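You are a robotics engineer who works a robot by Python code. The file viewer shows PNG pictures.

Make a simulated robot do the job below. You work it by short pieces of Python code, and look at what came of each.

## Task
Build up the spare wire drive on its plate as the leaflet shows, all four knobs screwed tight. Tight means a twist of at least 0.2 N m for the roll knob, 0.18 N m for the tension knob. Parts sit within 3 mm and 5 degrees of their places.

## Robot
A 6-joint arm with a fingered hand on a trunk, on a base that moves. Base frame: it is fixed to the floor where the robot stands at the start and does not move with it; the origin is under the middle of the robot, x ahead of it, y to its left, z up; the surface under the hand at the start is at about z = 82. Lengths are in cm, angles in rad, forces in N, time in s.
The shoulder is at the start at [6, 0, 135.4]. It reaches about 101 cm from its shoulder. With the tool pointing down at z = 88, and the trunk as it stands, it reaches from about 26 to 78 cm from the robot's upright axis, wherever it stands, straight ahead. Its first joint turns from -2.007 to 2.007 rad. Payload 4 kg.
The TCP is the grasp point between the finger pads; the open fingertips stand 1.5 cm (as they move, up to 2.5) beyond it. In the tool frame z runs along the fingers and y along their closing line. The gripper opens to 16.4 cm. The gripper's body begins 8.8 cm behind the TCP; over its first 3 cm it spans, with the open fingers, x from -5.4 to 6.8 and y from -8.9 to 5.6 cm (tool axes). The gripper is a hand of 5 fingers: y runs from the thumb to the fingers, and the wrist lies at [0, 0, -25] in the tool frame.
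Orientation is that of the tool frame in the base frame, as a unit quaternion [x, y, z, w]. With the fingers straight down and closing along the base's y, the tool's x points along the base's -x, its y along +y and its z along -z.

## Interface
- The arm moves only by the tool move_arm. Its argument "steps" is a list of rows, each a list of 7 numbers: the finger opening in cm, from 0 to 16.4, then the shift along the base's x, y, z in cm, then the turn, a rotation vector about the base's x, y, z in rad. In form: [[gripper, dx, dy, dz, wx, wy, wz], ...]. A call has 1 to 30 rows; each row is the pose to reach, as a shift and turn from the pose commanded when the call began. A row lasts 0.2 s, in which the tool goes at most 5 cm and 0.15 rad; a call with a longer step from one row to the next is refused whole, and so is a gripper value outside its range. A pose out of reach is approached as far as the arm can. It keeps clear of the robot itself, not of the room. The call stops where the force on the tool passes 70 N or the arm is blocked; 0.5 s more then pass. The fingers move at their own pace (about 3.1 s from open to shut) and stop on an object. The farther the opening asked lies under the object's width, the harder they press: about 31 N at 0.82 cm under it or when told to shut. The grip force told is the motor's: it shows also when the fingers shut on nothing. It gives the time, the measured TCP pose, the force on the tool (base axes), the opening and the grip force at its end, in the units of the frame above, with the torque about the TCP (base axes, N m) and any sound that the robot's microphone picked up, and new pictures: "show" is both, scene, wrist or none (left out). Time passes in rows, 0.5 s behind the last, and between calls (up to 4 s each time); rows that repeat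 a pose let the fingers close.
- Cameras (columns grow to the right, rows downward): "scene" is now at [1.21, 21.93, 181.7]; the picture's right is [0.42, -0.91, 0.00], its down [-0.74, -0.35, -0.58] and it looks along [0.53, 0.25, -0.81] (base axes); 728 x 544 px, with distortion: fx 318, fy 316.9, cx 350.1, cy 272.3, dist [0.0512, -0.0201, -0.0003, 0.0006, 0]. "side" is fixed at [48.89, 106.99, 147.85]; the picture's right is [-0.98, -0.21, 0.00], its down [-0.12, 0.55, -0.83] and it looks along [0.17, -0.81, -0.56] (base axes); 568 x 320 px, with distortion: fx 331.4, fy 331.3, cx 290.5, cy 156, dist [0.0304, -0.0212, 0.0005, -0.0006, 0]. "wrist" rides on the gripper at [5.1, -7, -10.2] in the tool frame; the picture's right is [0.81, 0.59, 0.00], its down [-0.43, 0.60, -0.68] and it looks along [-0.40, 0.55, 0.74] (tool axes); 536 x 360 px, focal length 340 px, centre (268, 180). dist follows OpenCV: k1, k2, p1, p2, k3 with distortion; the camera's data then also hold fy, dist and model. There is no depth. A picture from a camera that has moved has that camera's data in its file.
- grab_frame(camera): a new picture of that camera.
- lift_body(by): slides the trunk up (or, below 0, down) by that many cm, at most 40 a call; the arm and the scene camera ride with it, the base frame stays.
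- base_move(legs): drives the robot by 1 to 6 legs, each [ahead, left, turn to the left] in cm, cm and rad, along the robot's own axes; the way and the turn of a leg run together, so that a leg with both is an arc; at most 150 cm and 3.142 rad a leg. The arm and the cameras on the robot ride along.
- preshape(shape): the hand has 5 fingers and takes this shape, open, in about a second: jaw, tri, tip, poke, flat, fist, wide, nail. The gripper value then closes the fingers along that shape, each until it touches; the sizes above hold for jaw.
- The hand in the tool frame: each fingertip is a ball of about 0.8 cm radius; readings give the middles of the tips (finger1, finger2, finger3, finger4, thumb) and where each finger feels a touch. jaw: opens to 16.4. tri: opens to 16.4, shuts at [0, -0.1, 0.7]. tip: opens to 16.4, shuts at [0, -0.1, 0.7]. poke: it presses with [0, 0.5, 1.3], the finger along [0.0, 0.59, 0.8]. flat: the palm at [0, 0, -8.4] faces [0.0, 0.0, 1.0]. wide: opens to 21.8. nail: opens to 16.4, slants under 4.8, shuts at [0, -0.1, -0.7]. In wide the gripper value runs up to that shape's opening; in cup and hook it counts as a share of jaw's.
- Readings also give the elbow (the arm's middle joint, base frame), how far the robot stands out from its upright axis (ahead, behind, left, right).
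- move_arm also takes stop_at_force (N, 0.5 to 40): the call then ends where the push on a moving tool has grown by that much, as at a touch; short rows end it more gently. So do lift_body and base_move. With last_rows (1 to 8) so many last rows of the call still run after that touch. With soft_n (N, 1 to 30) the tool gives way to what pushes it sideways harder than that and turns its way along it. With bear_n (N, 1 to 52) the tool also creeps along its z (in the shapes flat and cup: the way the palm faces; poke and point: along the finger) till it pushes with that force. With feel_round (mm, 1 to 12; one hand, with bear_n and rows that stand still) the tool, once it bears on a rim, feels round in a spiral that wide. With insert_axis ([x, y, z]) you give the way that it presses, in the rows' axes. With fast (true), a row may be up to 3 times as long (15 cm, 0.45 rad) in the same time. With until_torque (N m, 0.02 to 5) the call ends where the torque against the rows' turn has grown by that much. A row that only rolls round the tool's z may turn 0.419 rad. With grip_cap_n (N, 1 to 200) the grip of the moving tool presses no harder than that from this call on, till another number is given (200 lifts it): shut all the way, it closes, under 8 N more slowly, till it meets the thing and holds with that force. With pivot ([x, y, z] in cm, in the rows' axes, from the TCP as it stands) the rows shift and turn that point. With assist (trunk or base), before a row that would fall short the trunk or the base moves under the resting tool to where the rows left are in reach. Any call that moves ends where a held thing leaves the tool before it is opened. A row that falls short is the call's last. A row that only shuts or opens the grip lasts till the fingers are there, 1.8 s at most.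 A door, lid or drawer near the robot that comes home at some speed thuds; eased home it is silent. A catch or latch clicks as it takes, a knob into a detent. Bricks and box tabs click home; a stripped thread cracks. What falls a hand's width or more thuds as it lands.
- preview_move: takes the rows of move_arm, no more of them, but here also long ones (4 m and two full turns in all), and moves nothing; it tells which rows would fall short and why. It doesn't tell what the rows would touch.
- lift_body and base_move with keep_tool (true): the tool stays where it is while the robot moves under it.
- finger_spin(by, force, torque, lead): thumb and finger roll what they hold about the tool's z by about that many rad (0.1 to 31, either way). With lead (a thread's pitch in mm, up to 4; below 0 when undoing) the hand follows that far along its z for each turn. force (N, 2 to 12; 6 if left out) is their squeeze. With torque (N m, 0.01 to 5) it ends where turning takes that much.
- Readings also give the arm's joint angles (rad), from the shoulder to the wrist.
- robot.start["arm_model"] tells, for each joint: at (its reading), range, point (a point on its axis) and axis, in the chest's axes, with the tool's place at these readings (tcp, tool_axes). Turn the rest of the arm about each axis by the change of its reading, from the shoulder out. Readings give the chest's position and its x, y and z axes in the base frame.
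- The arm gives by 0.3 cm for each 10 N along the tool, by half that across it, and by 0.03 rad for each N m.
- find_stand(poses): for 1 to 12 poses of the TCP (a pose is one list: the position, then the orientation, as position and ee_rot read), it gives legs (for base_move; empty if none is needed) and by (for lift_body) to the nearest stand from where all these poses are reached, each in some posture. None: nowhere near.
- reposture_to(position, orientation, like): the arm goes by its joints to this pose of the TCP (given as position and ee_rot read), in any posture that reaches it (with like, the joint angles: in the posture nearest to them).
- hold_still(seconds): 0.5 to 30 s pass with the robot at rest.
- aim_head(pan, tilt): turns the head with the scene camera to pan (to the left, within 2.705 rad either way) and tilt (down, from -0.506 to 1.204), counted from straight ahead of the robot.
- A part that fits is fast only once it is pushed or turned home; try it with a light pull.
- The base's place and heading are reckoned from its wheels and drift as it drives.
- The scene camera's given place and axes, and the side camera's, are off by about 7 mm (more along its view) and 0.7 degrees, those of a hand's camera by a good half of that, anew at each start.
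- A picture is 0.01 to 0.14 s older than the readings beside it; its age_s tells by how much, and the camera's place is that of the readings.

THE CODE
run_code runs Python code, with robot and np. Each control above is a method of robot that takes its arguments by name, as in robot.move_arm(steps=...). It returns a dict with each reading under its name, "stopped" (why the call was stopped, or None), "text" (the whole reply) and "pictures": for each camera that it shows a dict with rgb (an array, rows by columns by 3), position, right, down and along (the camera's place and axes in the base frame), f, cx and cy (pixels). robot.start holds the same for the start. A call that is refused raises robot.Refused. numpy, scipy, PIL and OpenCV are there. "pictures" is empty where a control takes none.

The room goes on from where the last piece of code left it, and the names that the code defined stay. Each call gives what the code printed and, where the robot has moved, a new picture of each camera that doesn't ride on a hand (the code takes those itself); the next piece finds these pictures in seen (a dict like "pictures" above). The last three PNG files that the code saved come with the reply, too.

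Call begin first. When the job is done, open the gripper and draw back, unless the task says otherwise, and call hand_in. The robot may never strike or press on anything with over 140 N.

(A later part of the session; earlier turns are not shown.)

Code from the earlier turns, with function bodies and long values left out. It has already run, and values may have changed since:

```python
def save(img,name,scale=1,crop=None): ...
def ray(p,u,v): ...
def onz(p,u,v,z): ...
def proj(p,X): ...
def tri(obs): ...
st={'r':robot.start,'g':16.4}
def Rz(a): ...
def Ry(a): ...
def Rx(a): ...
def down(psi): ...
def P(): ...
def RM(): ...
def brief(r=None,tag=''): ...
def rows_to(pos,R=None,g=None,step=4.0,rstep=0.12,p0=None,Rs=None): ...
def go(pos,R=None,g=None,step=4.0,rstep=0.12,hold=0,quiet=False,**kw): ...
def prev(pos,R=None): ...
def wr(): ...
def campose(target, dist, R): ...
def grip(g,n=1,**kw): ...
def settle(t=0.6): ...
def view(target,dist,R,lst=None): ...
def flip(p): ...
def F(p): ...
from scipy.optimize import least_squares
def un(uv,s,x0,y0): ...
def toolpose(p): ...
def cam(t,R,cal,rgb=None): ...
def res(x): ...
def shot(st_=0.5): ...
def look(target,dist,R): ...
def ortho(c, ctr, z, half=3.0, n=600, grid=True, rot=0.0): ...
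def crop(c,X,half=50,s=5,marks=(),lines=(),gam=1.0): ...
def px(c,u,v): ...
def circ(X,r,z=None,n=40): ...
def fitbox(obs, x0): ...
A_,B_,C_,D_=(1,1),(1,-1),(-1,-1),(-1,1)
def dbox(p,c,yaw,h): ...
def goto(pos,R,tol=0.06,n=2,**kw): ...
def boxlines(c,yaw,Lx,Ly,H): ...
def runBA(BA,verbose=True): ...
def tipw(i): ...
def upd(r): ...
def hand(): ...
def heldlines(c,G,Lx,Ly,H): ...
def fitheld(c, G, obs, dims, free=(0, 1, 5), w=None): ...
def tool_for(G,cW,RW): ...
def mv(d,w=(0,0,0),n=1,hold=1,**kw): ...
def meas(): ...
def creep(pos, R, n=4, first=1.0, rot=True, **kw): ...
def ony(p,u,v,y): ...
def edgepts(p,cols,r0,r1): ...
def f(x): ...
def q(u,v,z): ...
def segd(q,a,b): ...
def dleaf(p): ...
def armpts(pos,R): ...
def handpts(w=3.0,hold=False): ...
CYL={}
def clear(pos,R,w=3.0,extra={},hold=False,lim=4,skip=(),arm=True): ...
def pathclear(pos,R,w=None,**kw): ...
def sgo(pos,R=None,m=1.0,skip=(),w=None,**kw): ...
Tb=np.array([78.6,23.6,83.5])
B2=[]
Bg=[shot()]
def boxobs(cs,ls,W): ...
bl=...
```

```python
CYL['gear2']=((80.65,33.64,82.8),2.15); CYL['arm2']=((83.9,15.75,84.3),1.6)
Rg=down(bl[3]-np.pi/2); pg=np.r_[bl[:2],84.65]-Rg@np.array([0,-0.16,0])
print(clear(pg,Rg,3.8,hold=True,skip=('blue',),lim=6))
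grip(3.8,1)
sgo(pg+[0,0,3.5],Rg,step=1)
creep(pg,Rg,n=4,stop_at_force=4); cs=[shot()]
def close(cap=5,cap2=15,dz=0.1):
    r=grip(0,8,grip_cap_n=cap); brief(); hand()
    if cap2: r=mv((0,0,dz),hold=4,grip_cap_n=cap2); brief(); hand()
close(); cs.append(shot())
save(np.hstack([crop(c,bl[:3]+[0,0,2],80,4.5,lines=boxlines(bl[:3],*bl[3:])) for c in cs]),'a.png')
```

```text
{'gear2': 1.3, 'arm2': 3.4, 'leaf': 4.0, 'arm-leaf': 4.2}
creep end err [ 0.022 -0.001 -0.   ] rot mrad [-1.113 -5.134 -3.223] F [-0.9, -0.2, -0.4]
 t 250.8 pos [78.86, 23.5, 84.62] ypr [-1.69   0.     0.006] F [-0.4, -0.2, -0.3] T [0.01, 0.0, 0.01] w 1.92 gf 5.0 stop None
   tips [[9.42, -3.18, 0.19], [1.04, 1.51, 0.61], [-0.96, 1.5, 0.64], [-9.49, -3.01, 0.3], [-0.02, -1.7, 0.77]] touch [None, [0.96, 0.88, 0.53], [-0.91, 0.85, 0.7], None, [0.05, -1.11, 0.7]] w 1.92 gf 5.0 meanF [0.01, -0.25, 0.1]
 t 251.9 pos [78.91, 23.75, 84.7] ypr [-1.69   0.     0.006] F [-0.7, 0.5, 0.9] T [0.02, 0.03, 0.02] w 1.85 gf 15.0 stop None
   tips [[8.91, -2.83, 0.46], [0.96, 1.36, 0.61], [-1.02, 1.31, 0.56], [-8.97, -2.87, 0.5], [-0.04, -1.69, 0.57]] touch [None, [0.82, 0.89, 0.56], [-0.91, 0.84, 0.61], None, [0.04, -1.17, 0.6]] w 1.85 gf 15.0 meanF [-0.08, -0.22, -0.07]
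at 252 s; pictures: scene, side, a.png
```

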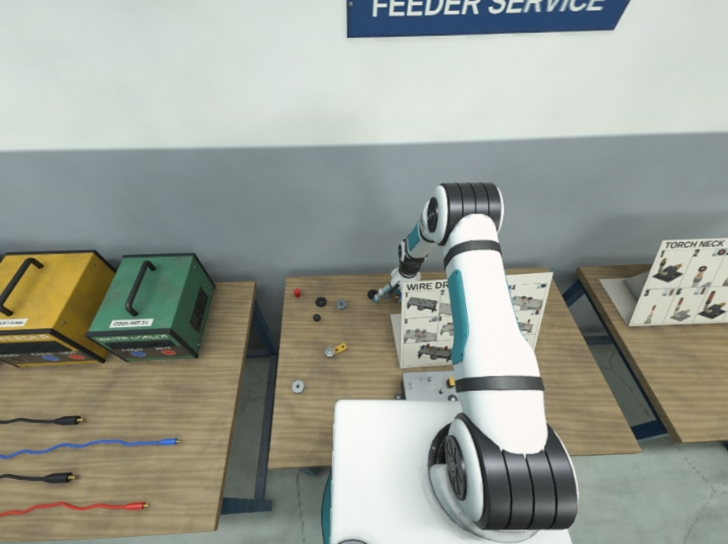

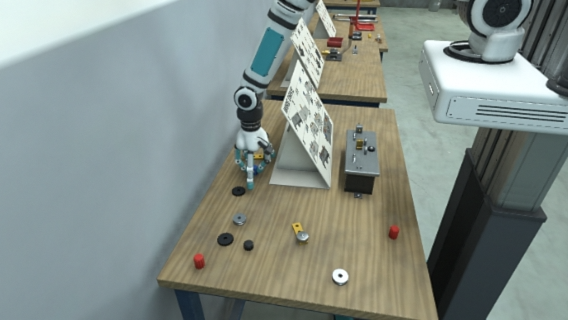

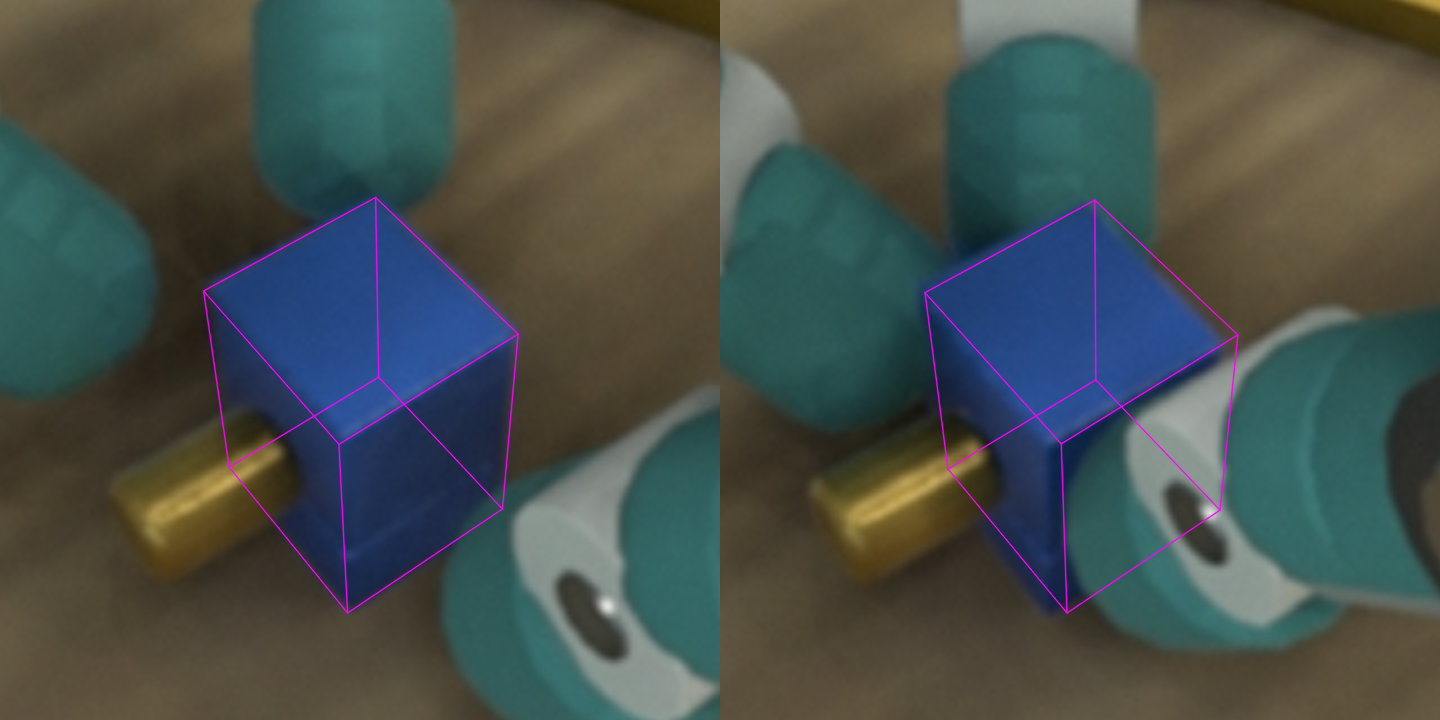

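```python
del CYL['blue']
mv((0,0,2),n=4,hold=0); sgo(P()+[0,0,3.5],Rg,step=1,w=2)
sgo([78,38,91],Rg,w=2); hand()
CYL['arm1b']=((59.3,45,82.8),2.0); CYL['arm1c']=((59.8,43,82.8),1.4)
def mn(d): return min(d.values()) if d else 4
res_=[]
for X in (44,47,50,53):
  for Y in (37,40,43,46):
    for yw in np.arange(-0.8,1.3,0.2):
        a=clear(np.array([X,Y,84.6]),down(yw-np.pi/2),3.5,hold=True,arm=False); b=clear(np.array([X,Y,84.8]),down(yw),3.5,hold=True,arm=False)
        res_.append((min(mn(a),mn(b)),X,Y,round(yw,2),a,b))
res_.sort(key=lambda t:-t[0])
for t in res_[:8]: print(t)
```

```text
tips [[8.91, -2.83, 0.46], [0.96, 1.36, 0.61], [-1.02, 1.31, 0.56], [-8.88, -2.92, 0.53], [-0.04, -1.69, 0.57]] touch [None, [0.82, 0.76, 0.61], [-0.97, 0.78, 0.58], None, [-0.02, -1.2, 0.63]] w 1.85 gf 14.7 meanF None
(3.9, 44, 46, np.float64(1.0), {'red2': 4.0}, {'red2': 3.9})
(3.4, 50, 43, np.float64(-0.6), {}, {'red2': 3.4})
(2.8, 47, 46, np.float64(1.0), {}, {'arm1': 2.8})
(2.8, 50, 46, np.float64(-0.6), {'arm1': 2.9, 'roll2': 3.1, 'arm1b': 3.9}, {'arm1': 2.8, 'arm1c': 4.0})
(2.7, 44, 46, np.float64(0.8), {'red2': 3.9}, {'arm1': 2.7})
(2.6, 44, 43, np.float64(0.4), {'red2': 3.1, 'plate': 3.5}, {'arm1b': 2.6, 'arm1': 3.0, 'arm1c': 3.3, 'red2': 3.4})
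(2.6, 47, 43, np.float64(-0.8), {'red2': 2.6}, {})
(2.5, 47, 46, np.float64(1.2), {'red2': 2.5}, {})
at 257 s; pictures: scene, side
```

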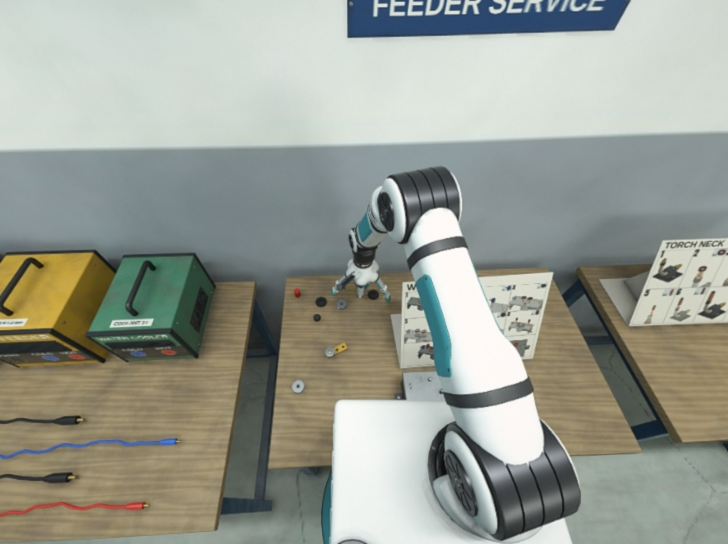

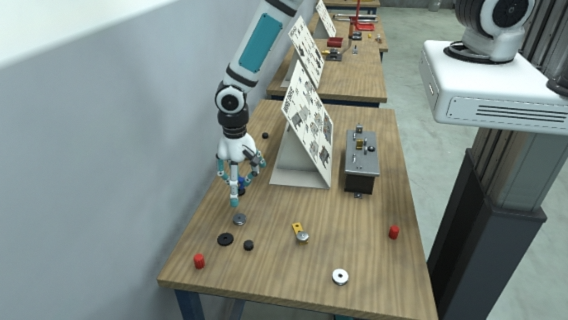

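```python
def setdown(pos,R,gopen,above=0.6,f=2.0):
    pos=np.array(pos,float)
    go(pos+[0,0,above],R,step=0.7,quiet=True,stop_at_force=4)
    r=mv((0,0,-above-0.4),n=int((above+0.4)/0.08),hold=0,stop_at_force=f); brief(); hand()
    r=grip(gopen,2); brief(); hand()
    mv((0,0,3.2),n=6,hold=0)
Rs=down(-2.17); ps=np.array([50,43,84.65])
print(prev(ps,Rs))
sgo([72,44,93],Rg,w=2); sgo([58,44,93],Rs,w=2); print(st['r']['joint angles'])
sgo([50,43,91],Rs,w=2,step=1.5); print(st['r']['joint angles']); brief()
setdown(ps,Rs,3.2); print(st['r']['joint angles'])
sgo(P()+[0,0,5],Rs); c=shot(); save(c,'a.png',2)
CYL['blue']=((50,43,84.7),1.6)
```

```text
every row is in reach
fingertips at the last pose, as now bent (base frame): [[52.7, 52.0, 84.1], [51.8, 43.0, 84.0], [50.6, 41.4, 84.0], [42.7, 37.2, 84.1], [48.7, 43.9, 84.0]]
[-0.538, 0.817, 0.0, 2.112, 0.021, 0.218, 1.114]
[-0.649, 0.827, 0.0, 2.297, 0.012, 0.005, 1.234]
 t 261.3 pos [49.94, 43.29, 91.01] ypr [-2.172  0.008  0.002] F [0.1, 0.1, -0.2] T [0.04, 0.02, -0.01] w 1.88 gf 10.2 stop None
   >> stopped in row 9: the force on the tool changed by as much as was asked; the commanded pose now lies on the row's line, as far along as the tool got
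 t 266.4 pos [49.94, 43.05, 84.63] ypr [-2.168 -0.     0.004] F [0.4, 0.3, 0.0] T [-0.01, 0.03, 0.02] w 1.9 gf 10.5 stop stopped in row 9: the force on the tool changed by as much as was asked; the commanded pose now lies on the row's line, as far along as the tool got
   tips [[8.91, -2.83, 0.46], [1.08, 1.43, 0.6], [-0.98, 1.41, 0.66], [-8.8, -2.92, 0.48], [-0.02, -1.69, 0.63]] touch [None, [0.8, 0.94, 0.68], [-1.01, 0.77, 0.7], None, [0.01, -1.16, 0.6]] w 1.9 gf 10.5 meanF None
 t 268.1 pos [49.94, 43.05, 84.62] ypr [-2.168 -0.     0.004] F [-0.4, -0.7, 0.1] T [0.0, 0.01, 0.01] w 3.13 gf 0.1 stop None
   tips [[11.19, -3.65, -1.0], [1.38, 1.92, 0.62], [-1.52, 1.95, 0.66], [-11.0, -3.55, -0.84], [-0.02, -2.43, 0.71]] touch None w 3.13 gf 0.1 meanF [0.12, -0.2, 0.35]
[-0.642, 0.93, 0.0, 2.239, 0.052, -0.031, 1.183]
at 271 s; pictures: scene, side, a.png
```

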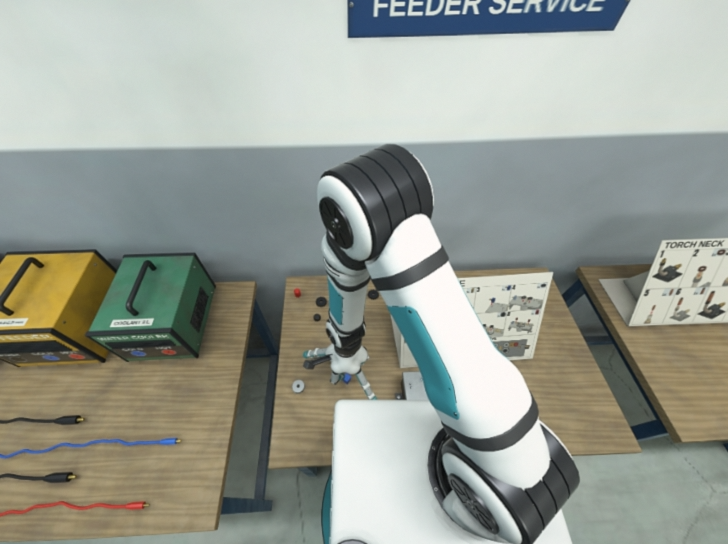

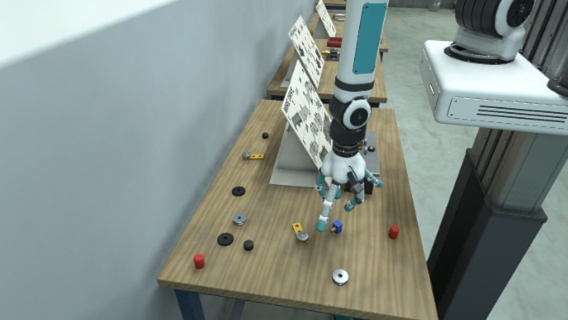

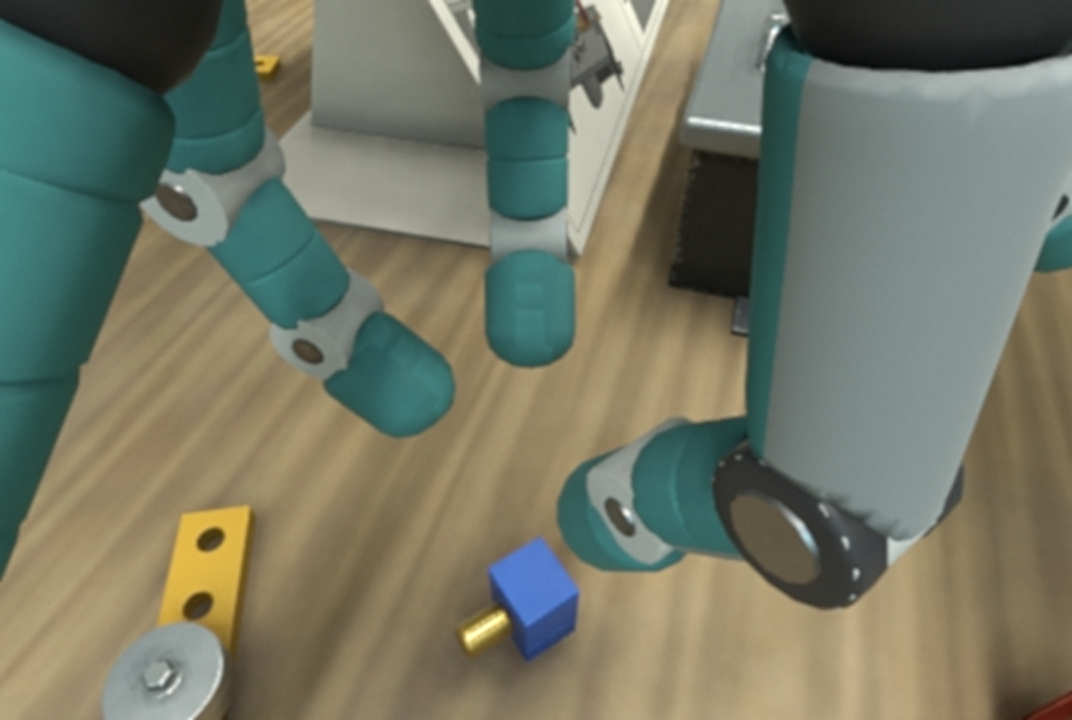

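```python
grip(6,1)
sgo([74,42,93],down(-2.17)); sgo([80,36,92],down(-2.17))
B2=[]
sgo([80.5,22,92],down(-2.17),m=1.5); B2.append(shot())
sgo([81.5,15.5,89],down(-1.6),m=1.5); B2.append(shot())
Ta=np.array([82,15.2,83])
save(np.hstack([c['rgb'] for c in B2]),'b.png',1.5)
save(np.hstack([crop(c,Ta,80,4.5,gam=0.8) for c in B2]),'a.png')
```

```text
Traceback (most recent call last):
  File "code41", line 5, in <module>
    sgo([80.5,22,92],down(-2.17),m=1.5); B2.append(shot())
    ~~~^^^^^^^^^^^^^^^^^^^^^^^^^^^^^^^^
  File "code34", line 57, in sgo
    if pc and min(pc.values())<m: raise RuntimeError(f'clearance {pc} to {pos}')
                                  ^^^^^^^^^^^^^^^^^^^^^^^^^^^^^^^^^^^^^^^^^^^^^^
RuntimeError: clearance {'wall': 3.4, 'leaf': 0.6} to [80.5, 22, 92]
at 276 s; pictures: scene, side
```

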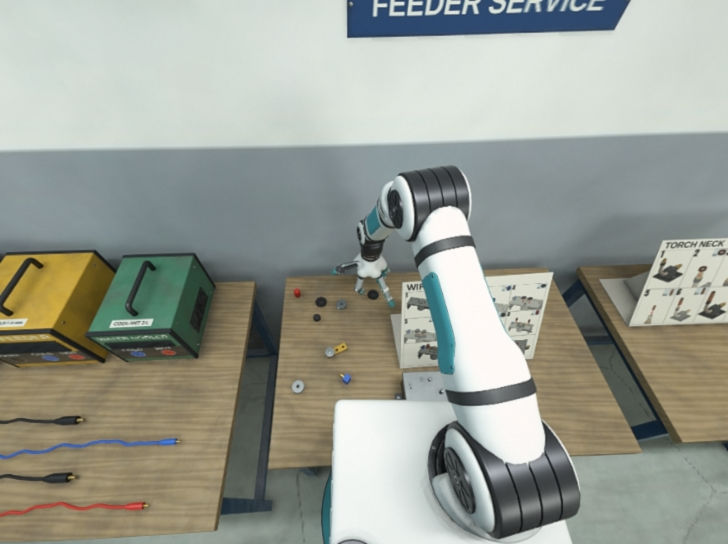

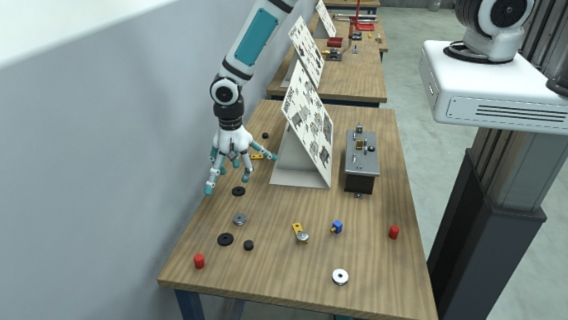

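```python
B2=[]
sgo([81,36,92],down(-1.8))
sgo([80.5,20,91],down(-1.8),m=1.5); B2.append(shot())
sgo([81.8,15,88.5],down(-1.5),m=1.5); B2.append(shot())
Ta=np.array([82,15.2,83])
save(np.hstack([c['rgb'] for c in B2]),'b.png',1.5)
save(np.hstack([crop(c,Ta,80,4.5,gam=0.8) for c in B2]),'a.png')
```

```text
at 281 s; pictures: scene, side, b.png, a.png
```

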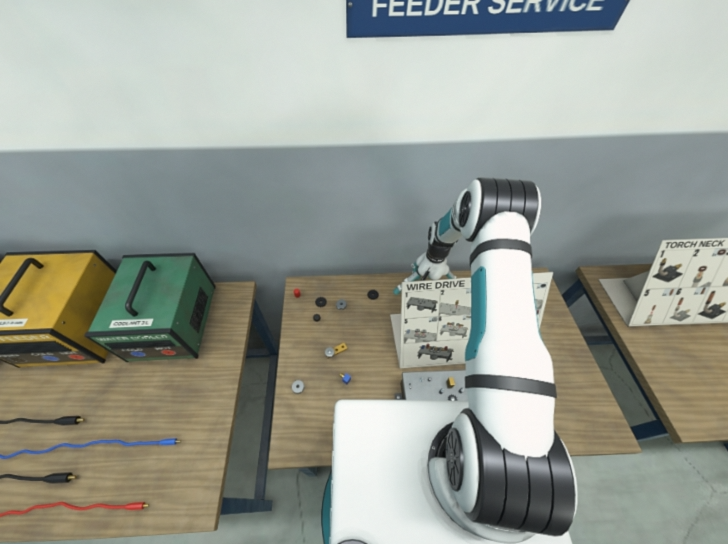

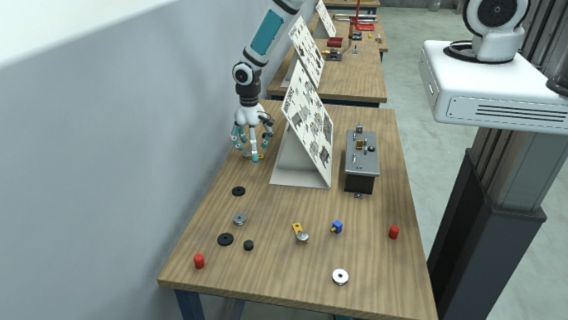

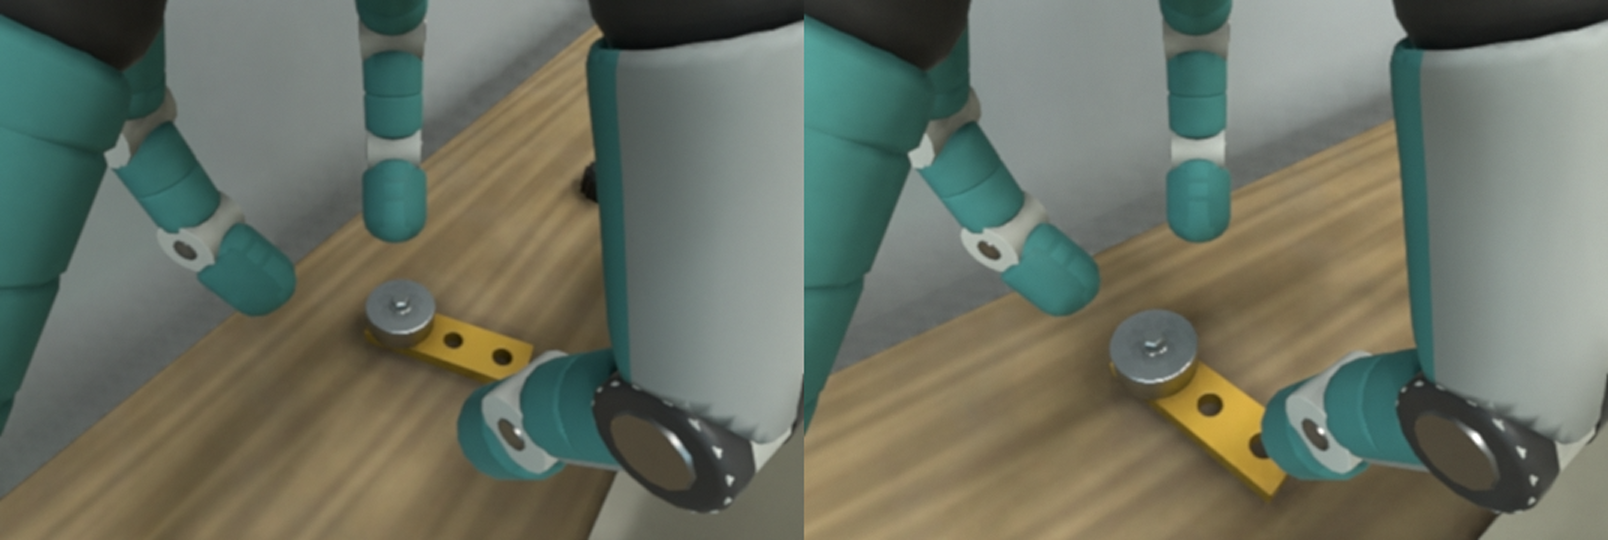

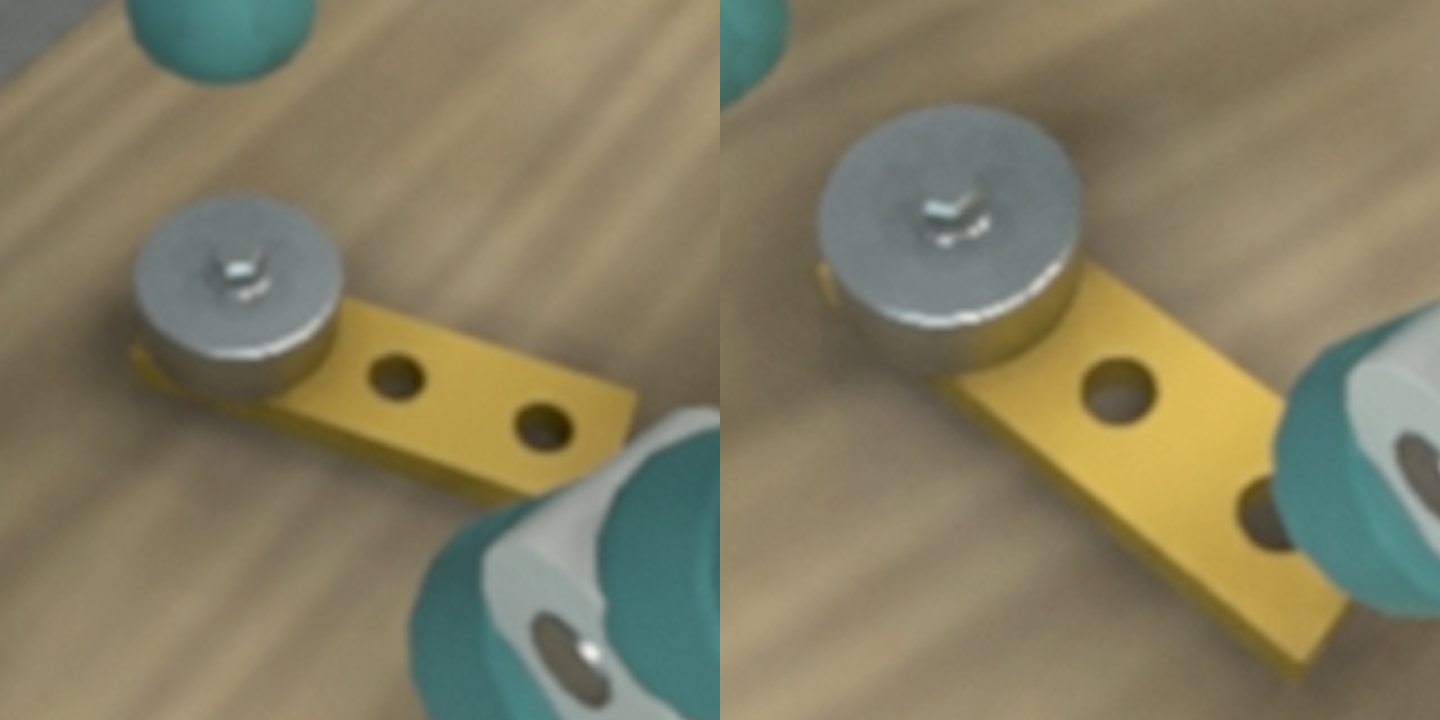

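```python
def fitcirc(obs,z=None,r=None,z0=83.5):
    def pts(zz): return np.array([onz(*o,zz)[:2] for o in obs])
    m=pts(z or z0).mean(0)
    def f(x):
        zz=x[2] if z is None else z; rr=x[3] if r is None else r
        return np.r_[np.linalg.norm(pts(zz)-x[:2],axis=1)-rr,1e-4*(x[2]-(z or z0)),1e-4*(x[3]-(r or 1.5))]
    so=least_squares(f,[m[0],m[1],z or z0,r or 1.5]); print('circle',so.x,'rms',np.sqrt(np.mean(so.fun**2)).round(3)); return so.x
ro=fitcirc([px(B2[0],*uv) for uv in [(135,278),(345,278),(240,193),(240,360)]]+[px(B2[1],u-720,v) for u,v in [(819,218),(1083,210),(955,103),(945,325)]])
h1=tri([px(B2[0],397,378),px(B2[1],1119-720,391)]); h2=tri([px(B2[0],544,426),px(B2[1],1274-720,514)]); print(h1,h2)
for z in (82.65,82.75):
    a=onz(*px(B2[0],397,378),z); b=onz(*px(B2[0],544,426),z); print(z,a,b,np.linalg.norm(a-b),np.arctan2(*(a-b)[1::-1]),onz(*px(B2[0],639,394),z),onz(*px(B2[1],1301-720,663),z),onz(*px(B2[1],1294-720,685),82.07), onz(*px(B2[0],131,345),z))
print('hole dia',np.linalg.norm(onz(*px(B2[1],1080-720,391),82.7)-onz(*px(B2[1],1158-720,391),82.7)))
for psi in (-1.6,-1.8,-1.95): print(psi,clear(np.r_[ro[:2],84.1],down(psi),4.4,hold=True,skip=('arm2',),lim=6))
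```

```text
circle [83.937 15.712 84.037  1.519] rms 0.03
(array([81.561, 14.97 , 82.756]), [0.028, 0.028]) (array([79.416, 14.403, 82.933]), [0.021, 0.021])
82.65 [81.571 14.921 82.65 ] [79.466 14.234 82.65 ] 2.213852348707945 0.31559826102778726 [78.712 12.886 82.65 ] [78.137 14.999 82.65 ] [78.134 15.032 82.07 ] [84.982 17.007 82.65 ]
82.75 [81.534 14.98  82.75 ] [79.441 14.297 82.75 ] 2.202017262727714 0.3155982610277855 [78.691 12.956 82.75 ] [78.114 15.026 82.75 ] [78.134 15.032 82.07 ] [84.927 17.055 82.75 ]
hole dia 0.8848920720612641
-1.6 {'wall': 1.7, 'bk2': 2.8, 'gear2': 4.2, 'leaf': 5.3}
-1.8 {'wall': 1.2, 'gear2': 4.2, 'bk2': 4.7}
-1.95 {'wall': 0.9, 'gear2': 4.9}
at 281 s; pictures: none, as the robot has not moved
```

```python
Rg=down(-1.68); pg=np.r_[ro[:2],84.3]
grip(4.2,1)
go(pg+[0,0,2.8],Rg,step=0.5,stop_at_force=4)
creep(pg,Rg,n=4,stop_at_force=3); hand(); cs=[shot()]
close(); cs.append(shot())
mv((0,0,1.5),n=5,hold=1); hand(); cs.append(shot())
save(np.hstack([crop(c,c['tcp']-[0.5,0,1],100,2.7,gam=0.8) for c in cs]),'a.png')
```

```text
t 284.0 pos [84.0, 15.61, 87.02] ypr [-1.678  0.001  0.001] F [0.6, -0.5, -0.8] T [-0.03, 0.02, 0.04] w 4.2 gf 0.0 stop None
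creep end err [ 0.021 -0.     0.015] rot mrad [ 0.914 -0.885  2.82 ] F [-0.1, -0.2, 1.9]
   tips [[11.31, -3.56, -1.08], [1.68, 2.24, 0.73], [-1.72, 2.33, 0.73], [-11.11, -3.64, -0.95], [-0.03, -2.9, 0.58]] touch [None, None, None, None, [-0.44, -3.05, 1.5]] w 4.2 gf 0.0 meanF None
 t 290.3 pos [83.91, 15.75, 84.27] ypr [-1.678  0.001  0.001] F [-0.2, -0.2, 1.2] T [0.02, 0.05, -0.01] w 2.59 gf 4.3 stop None
   tips [[9.24, -2.93, 0.27], [1.17, 1.73, 0.69], [-1.34, 1.64, 0.74], [-9.39, -2.98, 0.29], [0.04, -2.03, 0.51]] touch [None, [0.89, 1.07, 0.65], [-0.94, 1.28, 0.74], None, [-0.14, -1.72, 0.88]] w 2.59 gf 4.3 meanF [0.19, 0.02, 1.39]
 t 291.4 pos [83.99, 15.74, 84.31] ypr [-1.678  0.001  0.001] F [0.4, 0.3, -0.4] T [0.01, 0.01, -0.01] w 2.67 gf 15.0 stop None
   tips [[9.0, -2.85, 0.45], [1.16, 1.59, 0.62], [-1.34, 1.64, 0.74], [-9.04, -2.87, 0.46], [-0.03, -1.88, 0.56]] touch [None, [0.95, 1.16, 0.6], [-0.93, 1.29, 0.71], None, [-0.05, -1.42, 0.61]] w 2.67 gf 15.0 meanF [0.37, -0.01, -1.1]
   tips [[9.08, -2.91, 0.52], [1.16, 1.59, 0.62], [-1.22, 1.72, 0.58], [-8.92, -2.92, 0.48], [-0.03, -1.88, 0.56]] touch [None, [0.97, 1.21, 0.61], [-0.81, 1.22, 0.65], None, [0.04, -1.47, 0.56]] w 2.66 gf 14.8 meanF None
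at 294 s; pictures: scene, side, a.png
```

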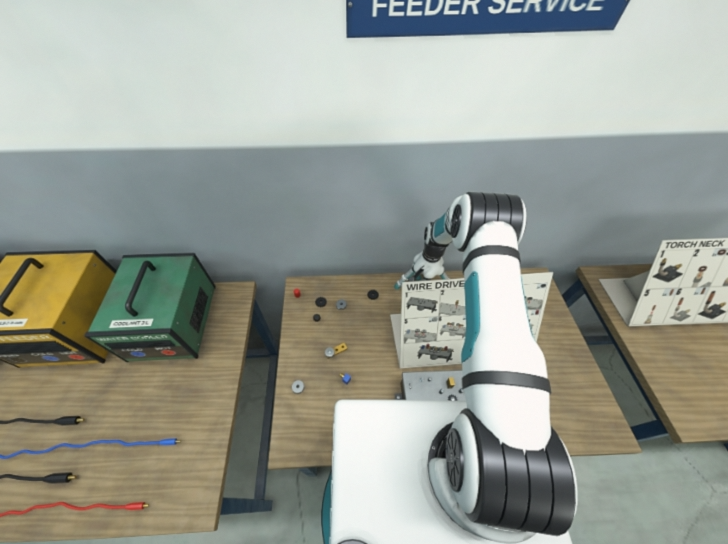

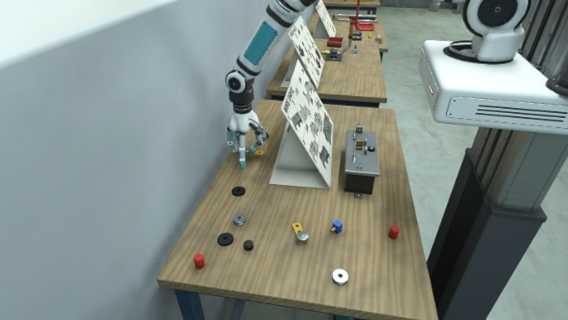

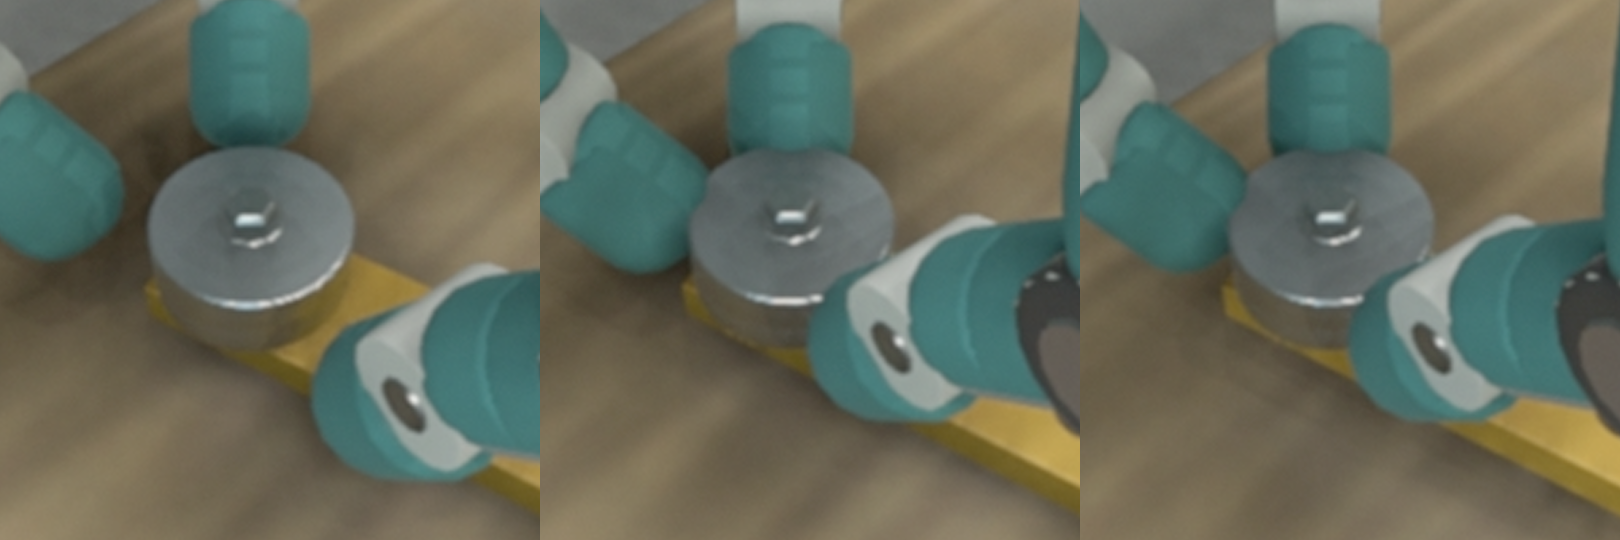

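```python
del CYL['arm2']
go(P()+[-2,0,3],Rg,step=0.7); sgo([81,38,90],Rg,w=2.7); hand()
def colclear(pos,R,w,**kw):
    out={}
    for dz in (0,3,6):
        for k,v in clear(np.array(pos)+[0,0,dz],R,w,hold=True,arm=False,**kw).items(): out[k]=min(v,out.get(k,9))
    return out
res_=[]
for X,Y in [(66,37),(67,39),(64,57),(60,58),(68,42)]:
    for psi in np.arange(-3.6,0.2,0.2):
        baz=psi+1.68+0.316+np.pi
        end=np.array([X,Y])+5*np.array([np.cos(baz),np.sin(baz)])
        dmin=min(np.linalg.norm(end-np.array(v[0][:2]))-v[1] for v in CYL.values())
        if end[1]<33 or end[1]>60 or dmin<4: continue
        a=colclear([X,Y,84.3],down(psi),4.2); res_.append((mn(a),X,Y,round(psi,2),round(np.degrees(baz)),a))
res_.sort(key=lambda t:-t[0])
for t in res_[:14]: print(t)
```

```text
t 295.8 pos [82.11, 15.67, 88.93] ypr [-1.681  0.003  0.003] F [0.4, 0.3, -1.1] T [-0.01, 0.03, 0.02] w 2.66 gf 14.9 stop None
   tips [[8.93, -2.92, 0.46], [1.16, 1.59, 0.62], [-1.28, 1.58, 0.54], [-8.92, -2.92, 0.48], [-0.05, -2.06, 0.55]] touch [None, [0.84, 1.12, 0.62], [-0.94, 1.18, 0.51], None, [0.04, -1.44, 0.64]] w 2.62 gf 15.1 meanF None
(4, 60, 58, np.float64(-2.2), 168, {})
(3.3, 68, 42, np.float64(-1.4), 214, {'arm1c': 3.3, 'arm1': 3.3, 'roll1': 3.4, 'arm1b': 3.9})
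(2.7, 64, 57, np.float64(-2.4), 157, {'bk1': 2.7, 'arm1': 2.9})
(2.7, 60, 58, np.float64(-2.0), 180, {'arm1': 2.7})
(2.6, 60, 58, np.float64(-2.4), 157, {'roll2': 2.6, 'arm1': 3.5})
(2.5, 64, 57, np.float64(-2.6), 145, {'bk1': 2.5, 'roll2': 3.7})
(2.2, 67, 39, np.float64(-1.6), 203, {'arm1b': 3.1, 'arm1': 3.5, 'arm1c': 3.6, 'leaf': 2.2})
(2.1, 64, 57, np.float64(-0.6), 260, {'bk1': 2.1, 'roll2': 3.4, 'roll1': 3.5, 'arm1': 3.7})
(2.0, 67, 39, np.float64(-0.2), 283, {'gear2': 2.0, 'leaf': 2.6, 'arm1c': 3.3})
(1.8, 64, 57, np.float64(-1.4), 214, {'arm1b': 1.8, 'arm1': 2.1, 'arm1c': 2.4, 'bk1': 2.5})
(1.8, 68, 42, np.float64(0.0), 294, {'arm1c': 1.8, 'gear2': 2.9, 'arm1b': 3.1, 'roll1': 3.2, 'leaf': 3.8})
(1.7, 67, 39, np.float64(-0.4), 271, {'arm1c': 1.7, 'arm1b': 2.7, 'gear2': 3.2, 'blue': 3.7})
(1.4, 67, 39, np.float64(-1.8), 191, {'arm1c': 3.2, 'leaf': 1.4})
(1.3, 67, 39, np.float64(-1.4), 214, {'arm1': 1.3, 'arm1b': 1.4, 'arm1c': 3.0, 'leaf': 3.2})
at 298 s; pictures: scene, side
```

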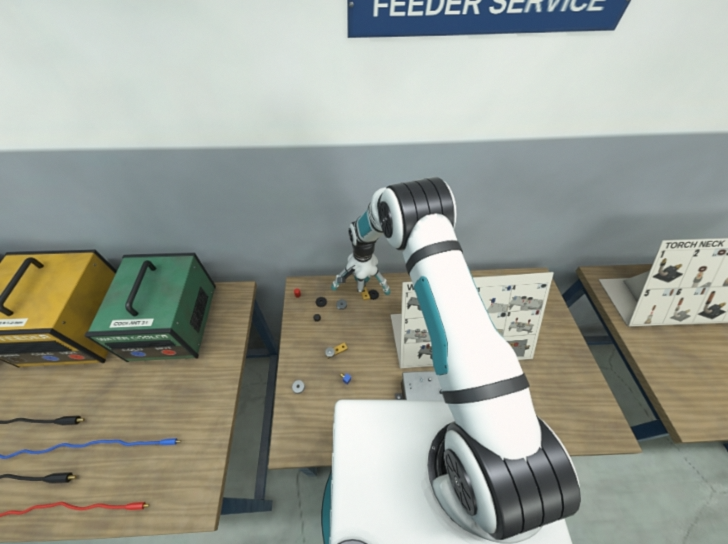

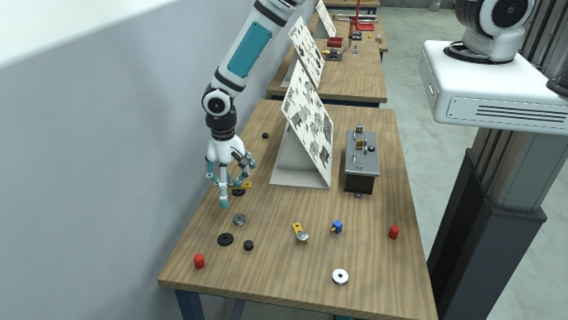

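```python
Rs=down(-2.2); ps=np.array([60,57.7,84.3])
sgo([76,46,92],Rg,w=2.7); sgo(ps+[0,0,6],Rs,w=2.7)
setdown(ps,Rs,4.0)
sgo(P()+[0,0,5],Rs); c=shot(); save(c,'a.png',2)
CYL['arm2']=((60,57.7,84.3),1.6); CYL['arm2b']=((56.3,58.5,82.8),2.2)
grip(5,1)
sgo([80,42,93],down(-1.75)); sgo([81,30,92],down(-1.75))
for y in (20,10,6): print(clear(np.array([81.5,y,90]),down(-1.6),5,lim=7))
print(clear(np.array([82,0.7,84]),down(-1.6),4,lim=7,hold=True))
print(prev([82,0.7,84],down(-1.6)))
```

```text
>> stopped in row 7: the force on the tool changed by as much as was asked; the commanded pose now lies on the row's line, as far along as the tool got
 t 306.2 pos [60.0, 57.7, 84.24] ypr [-2.202  0.003  0.004] F [0.0, 0.5, 0.1] T [0.0, 0.06, 0.0] w 2.67 gf 14.9 stop stopped in row 7: the force on the tool changed by as much as was asked; the commanded pose now lies on the row's line, as far along as the tool got
   tips [[9.04, -2.82, 0.55], [1.16, 1.59, 0.62], [-1.23, 1.57, 0.63], [-8.92, -2.92, 0.48], [0.03, -1.92, 0.68]] touch [None, [0.82, 1.12, 0.59], [-0.92, 1.23, 0.62], None, [-0.02, -1.47, 0.72]] w 2.67 gf 14.9 meanF None
 t 307.9 pos [60.02, 57.69, 84.29] ypr [-2.202  0.003  0.004] F [0.5, -0.5, 3.0] T [0.05, 0.05, 0.0] w 4.33 gf 0.1 stop None
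   tips [[10.9, -3.52, -0.65], [1.74, 2.16, 0.53], [-1.69, 2.31, 0.6], [-11.16, -3.63, -1.0], [-0.03, -3.06, 0.57]] touch [None, None, None, None, [-0.41, -3.18, 1.53]] w 4.33 gf 0.1 meanF [0.22, 0.08, 1.35]
{'wall': 3.8, 'leaf': 5.0}
{'wall': 4.2, 'leaf': 4.3}
{'wall': 4.4, 'leaf': 4.5, 'bk2': 5.7}
{'bk2': 0.9, 'arm-leaf': 4.3, 'wall': 4.4, 'leaf': 4.6}
every row is in reach
fingertips at the last pose, as now bent (base frame): [[78.7, 11.7, 84.6], [84.7, 2.6, 83.3], [84.6, -1.3, 83.3], [78.0, -10.4, 85.0], [78.6, 0.8, 83.3]]
at 315 s; pictures: scene, side, a.png
```

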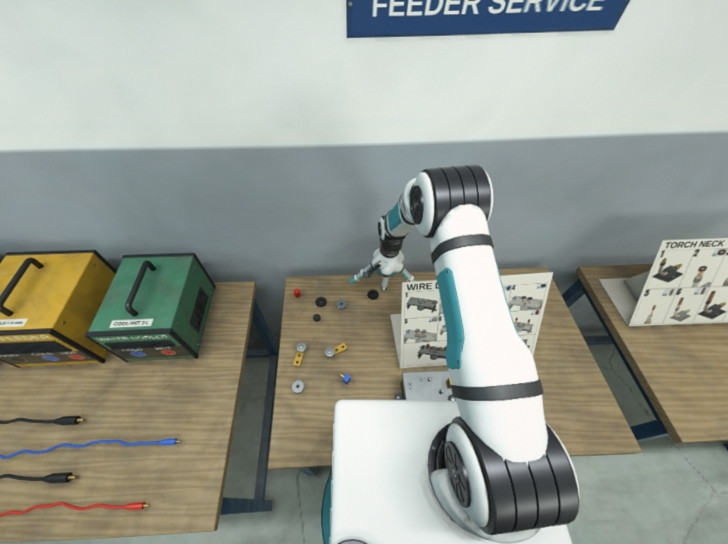

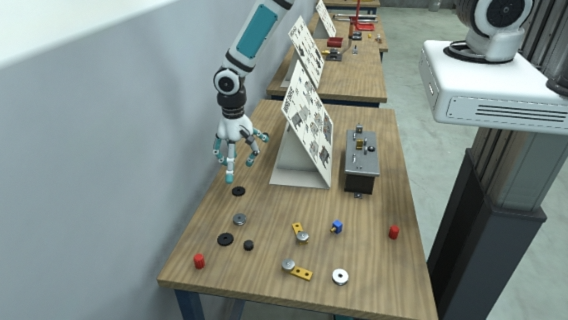

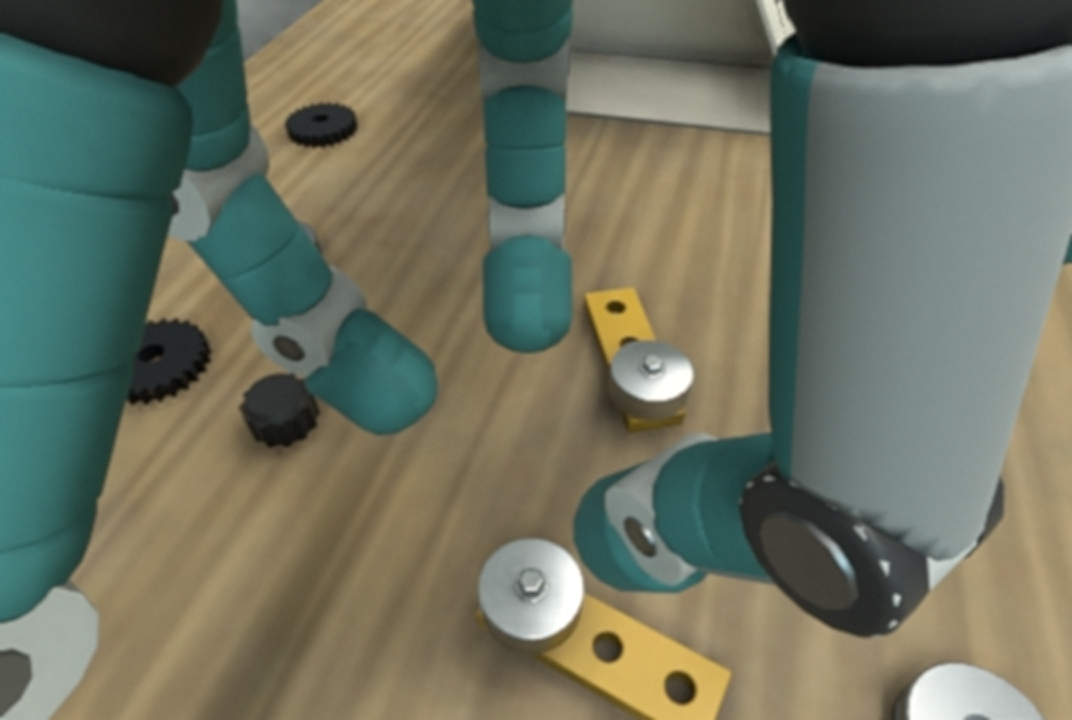

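```python
B2=[]
sgo([82,8,90.5],down(-1.8),m=2,step=2); B2.append(shot())
sgo([81.5,1.3,87],down(-1.5),m=1.5,step=1.5); B2.append(shot())
Ta=np.array([82,0.7,83])
save(np.hstack([c['rgb'] for c in B2]),'b.png',1.5)
save(np.hstack([crop(c,Ta,50,7,gam=0.6) for c in B2]),'a.png')
```

```text
at 321 s; pictures: scene, side, b.png, a.png
```

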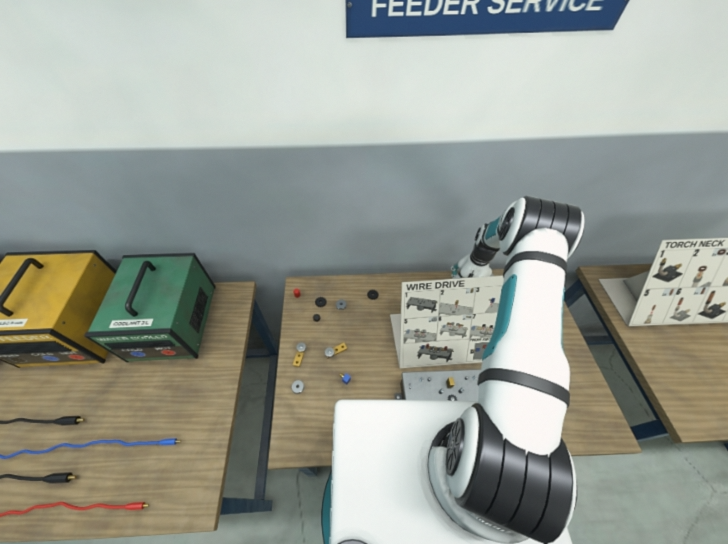

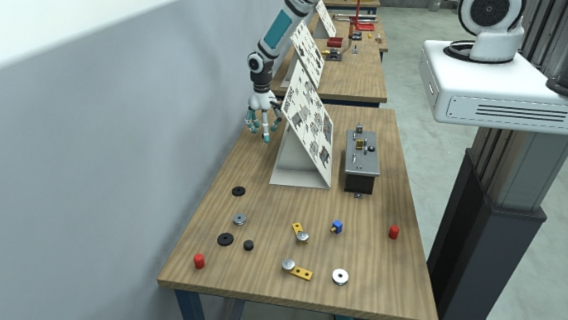

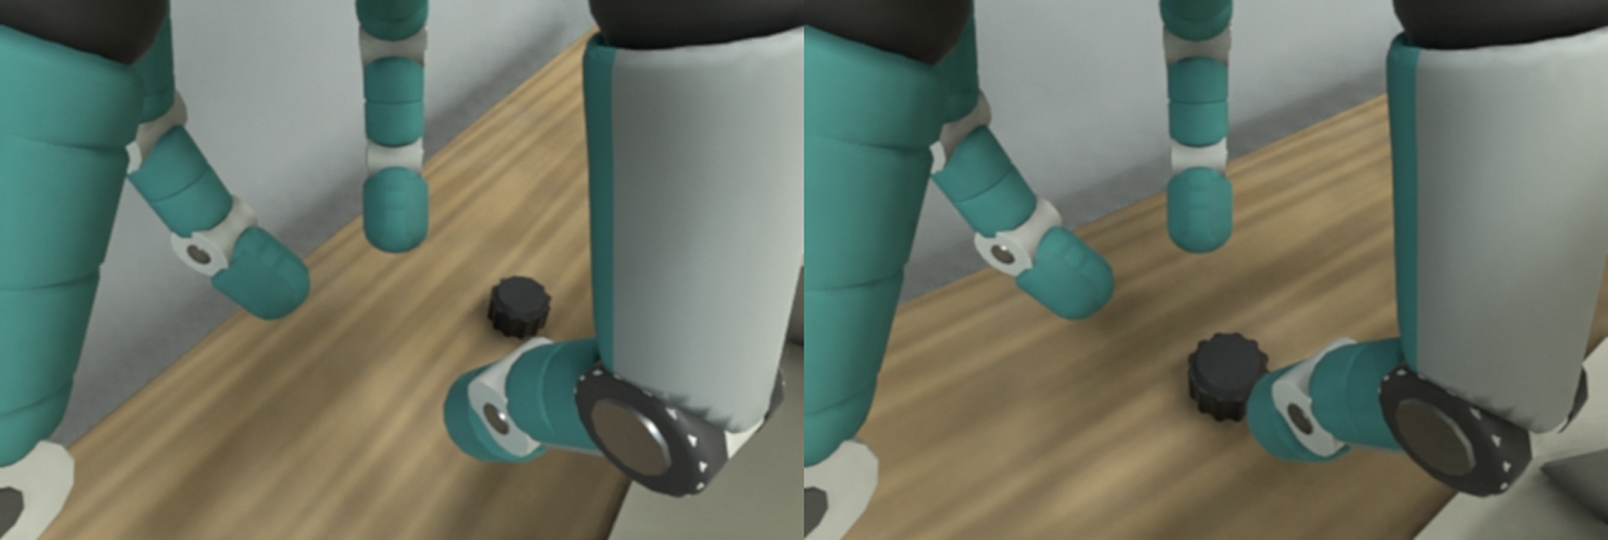

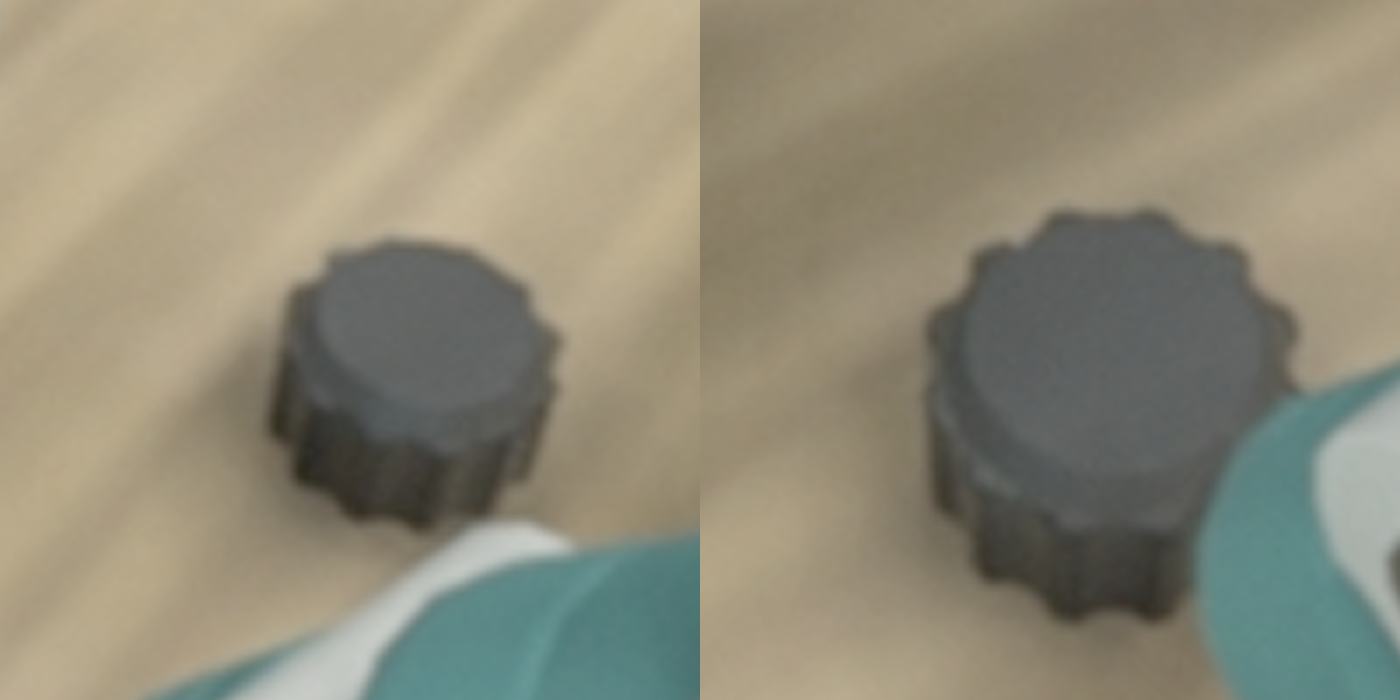

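```python
kb=fitcirc([px(B2[0],*uv) for uv in [(317,315),(537,335),(420,240),(430,408)]]+[px(B2[1],u-700,v) for u,v in [(966,345),(1262,345),(1110,214),(1115,475)]])
for uv in [(1070,622),(1160,620),(990,580)]:
    X=onz(*px(B2[1],uv[0]-700,uv[1]),82.07); print(X,np.linalg.norm(X[:2]-kb[:2]))
Rg=down(-1.55); pg=np.r_[kb[:2],83.75]
print(clear(pg,Rg,3.8,hold=True,lim=6,skip=('bk2',)))
```

```text
circle [81.445  0.579 83.787  0.987] rms 0.011
[80.65   1.444 82.07 ] 1.1746793277484744
[80.331  0.925 82.07 ] 1.1660344286284154
[81.205  1.735 82.07 ] 1.180951797423817
{'arm-leaf': 3.8, 'leaf': 4.5, 'wall': 5.1}
at 321 s; pictures: none, as the robot has not moved
```

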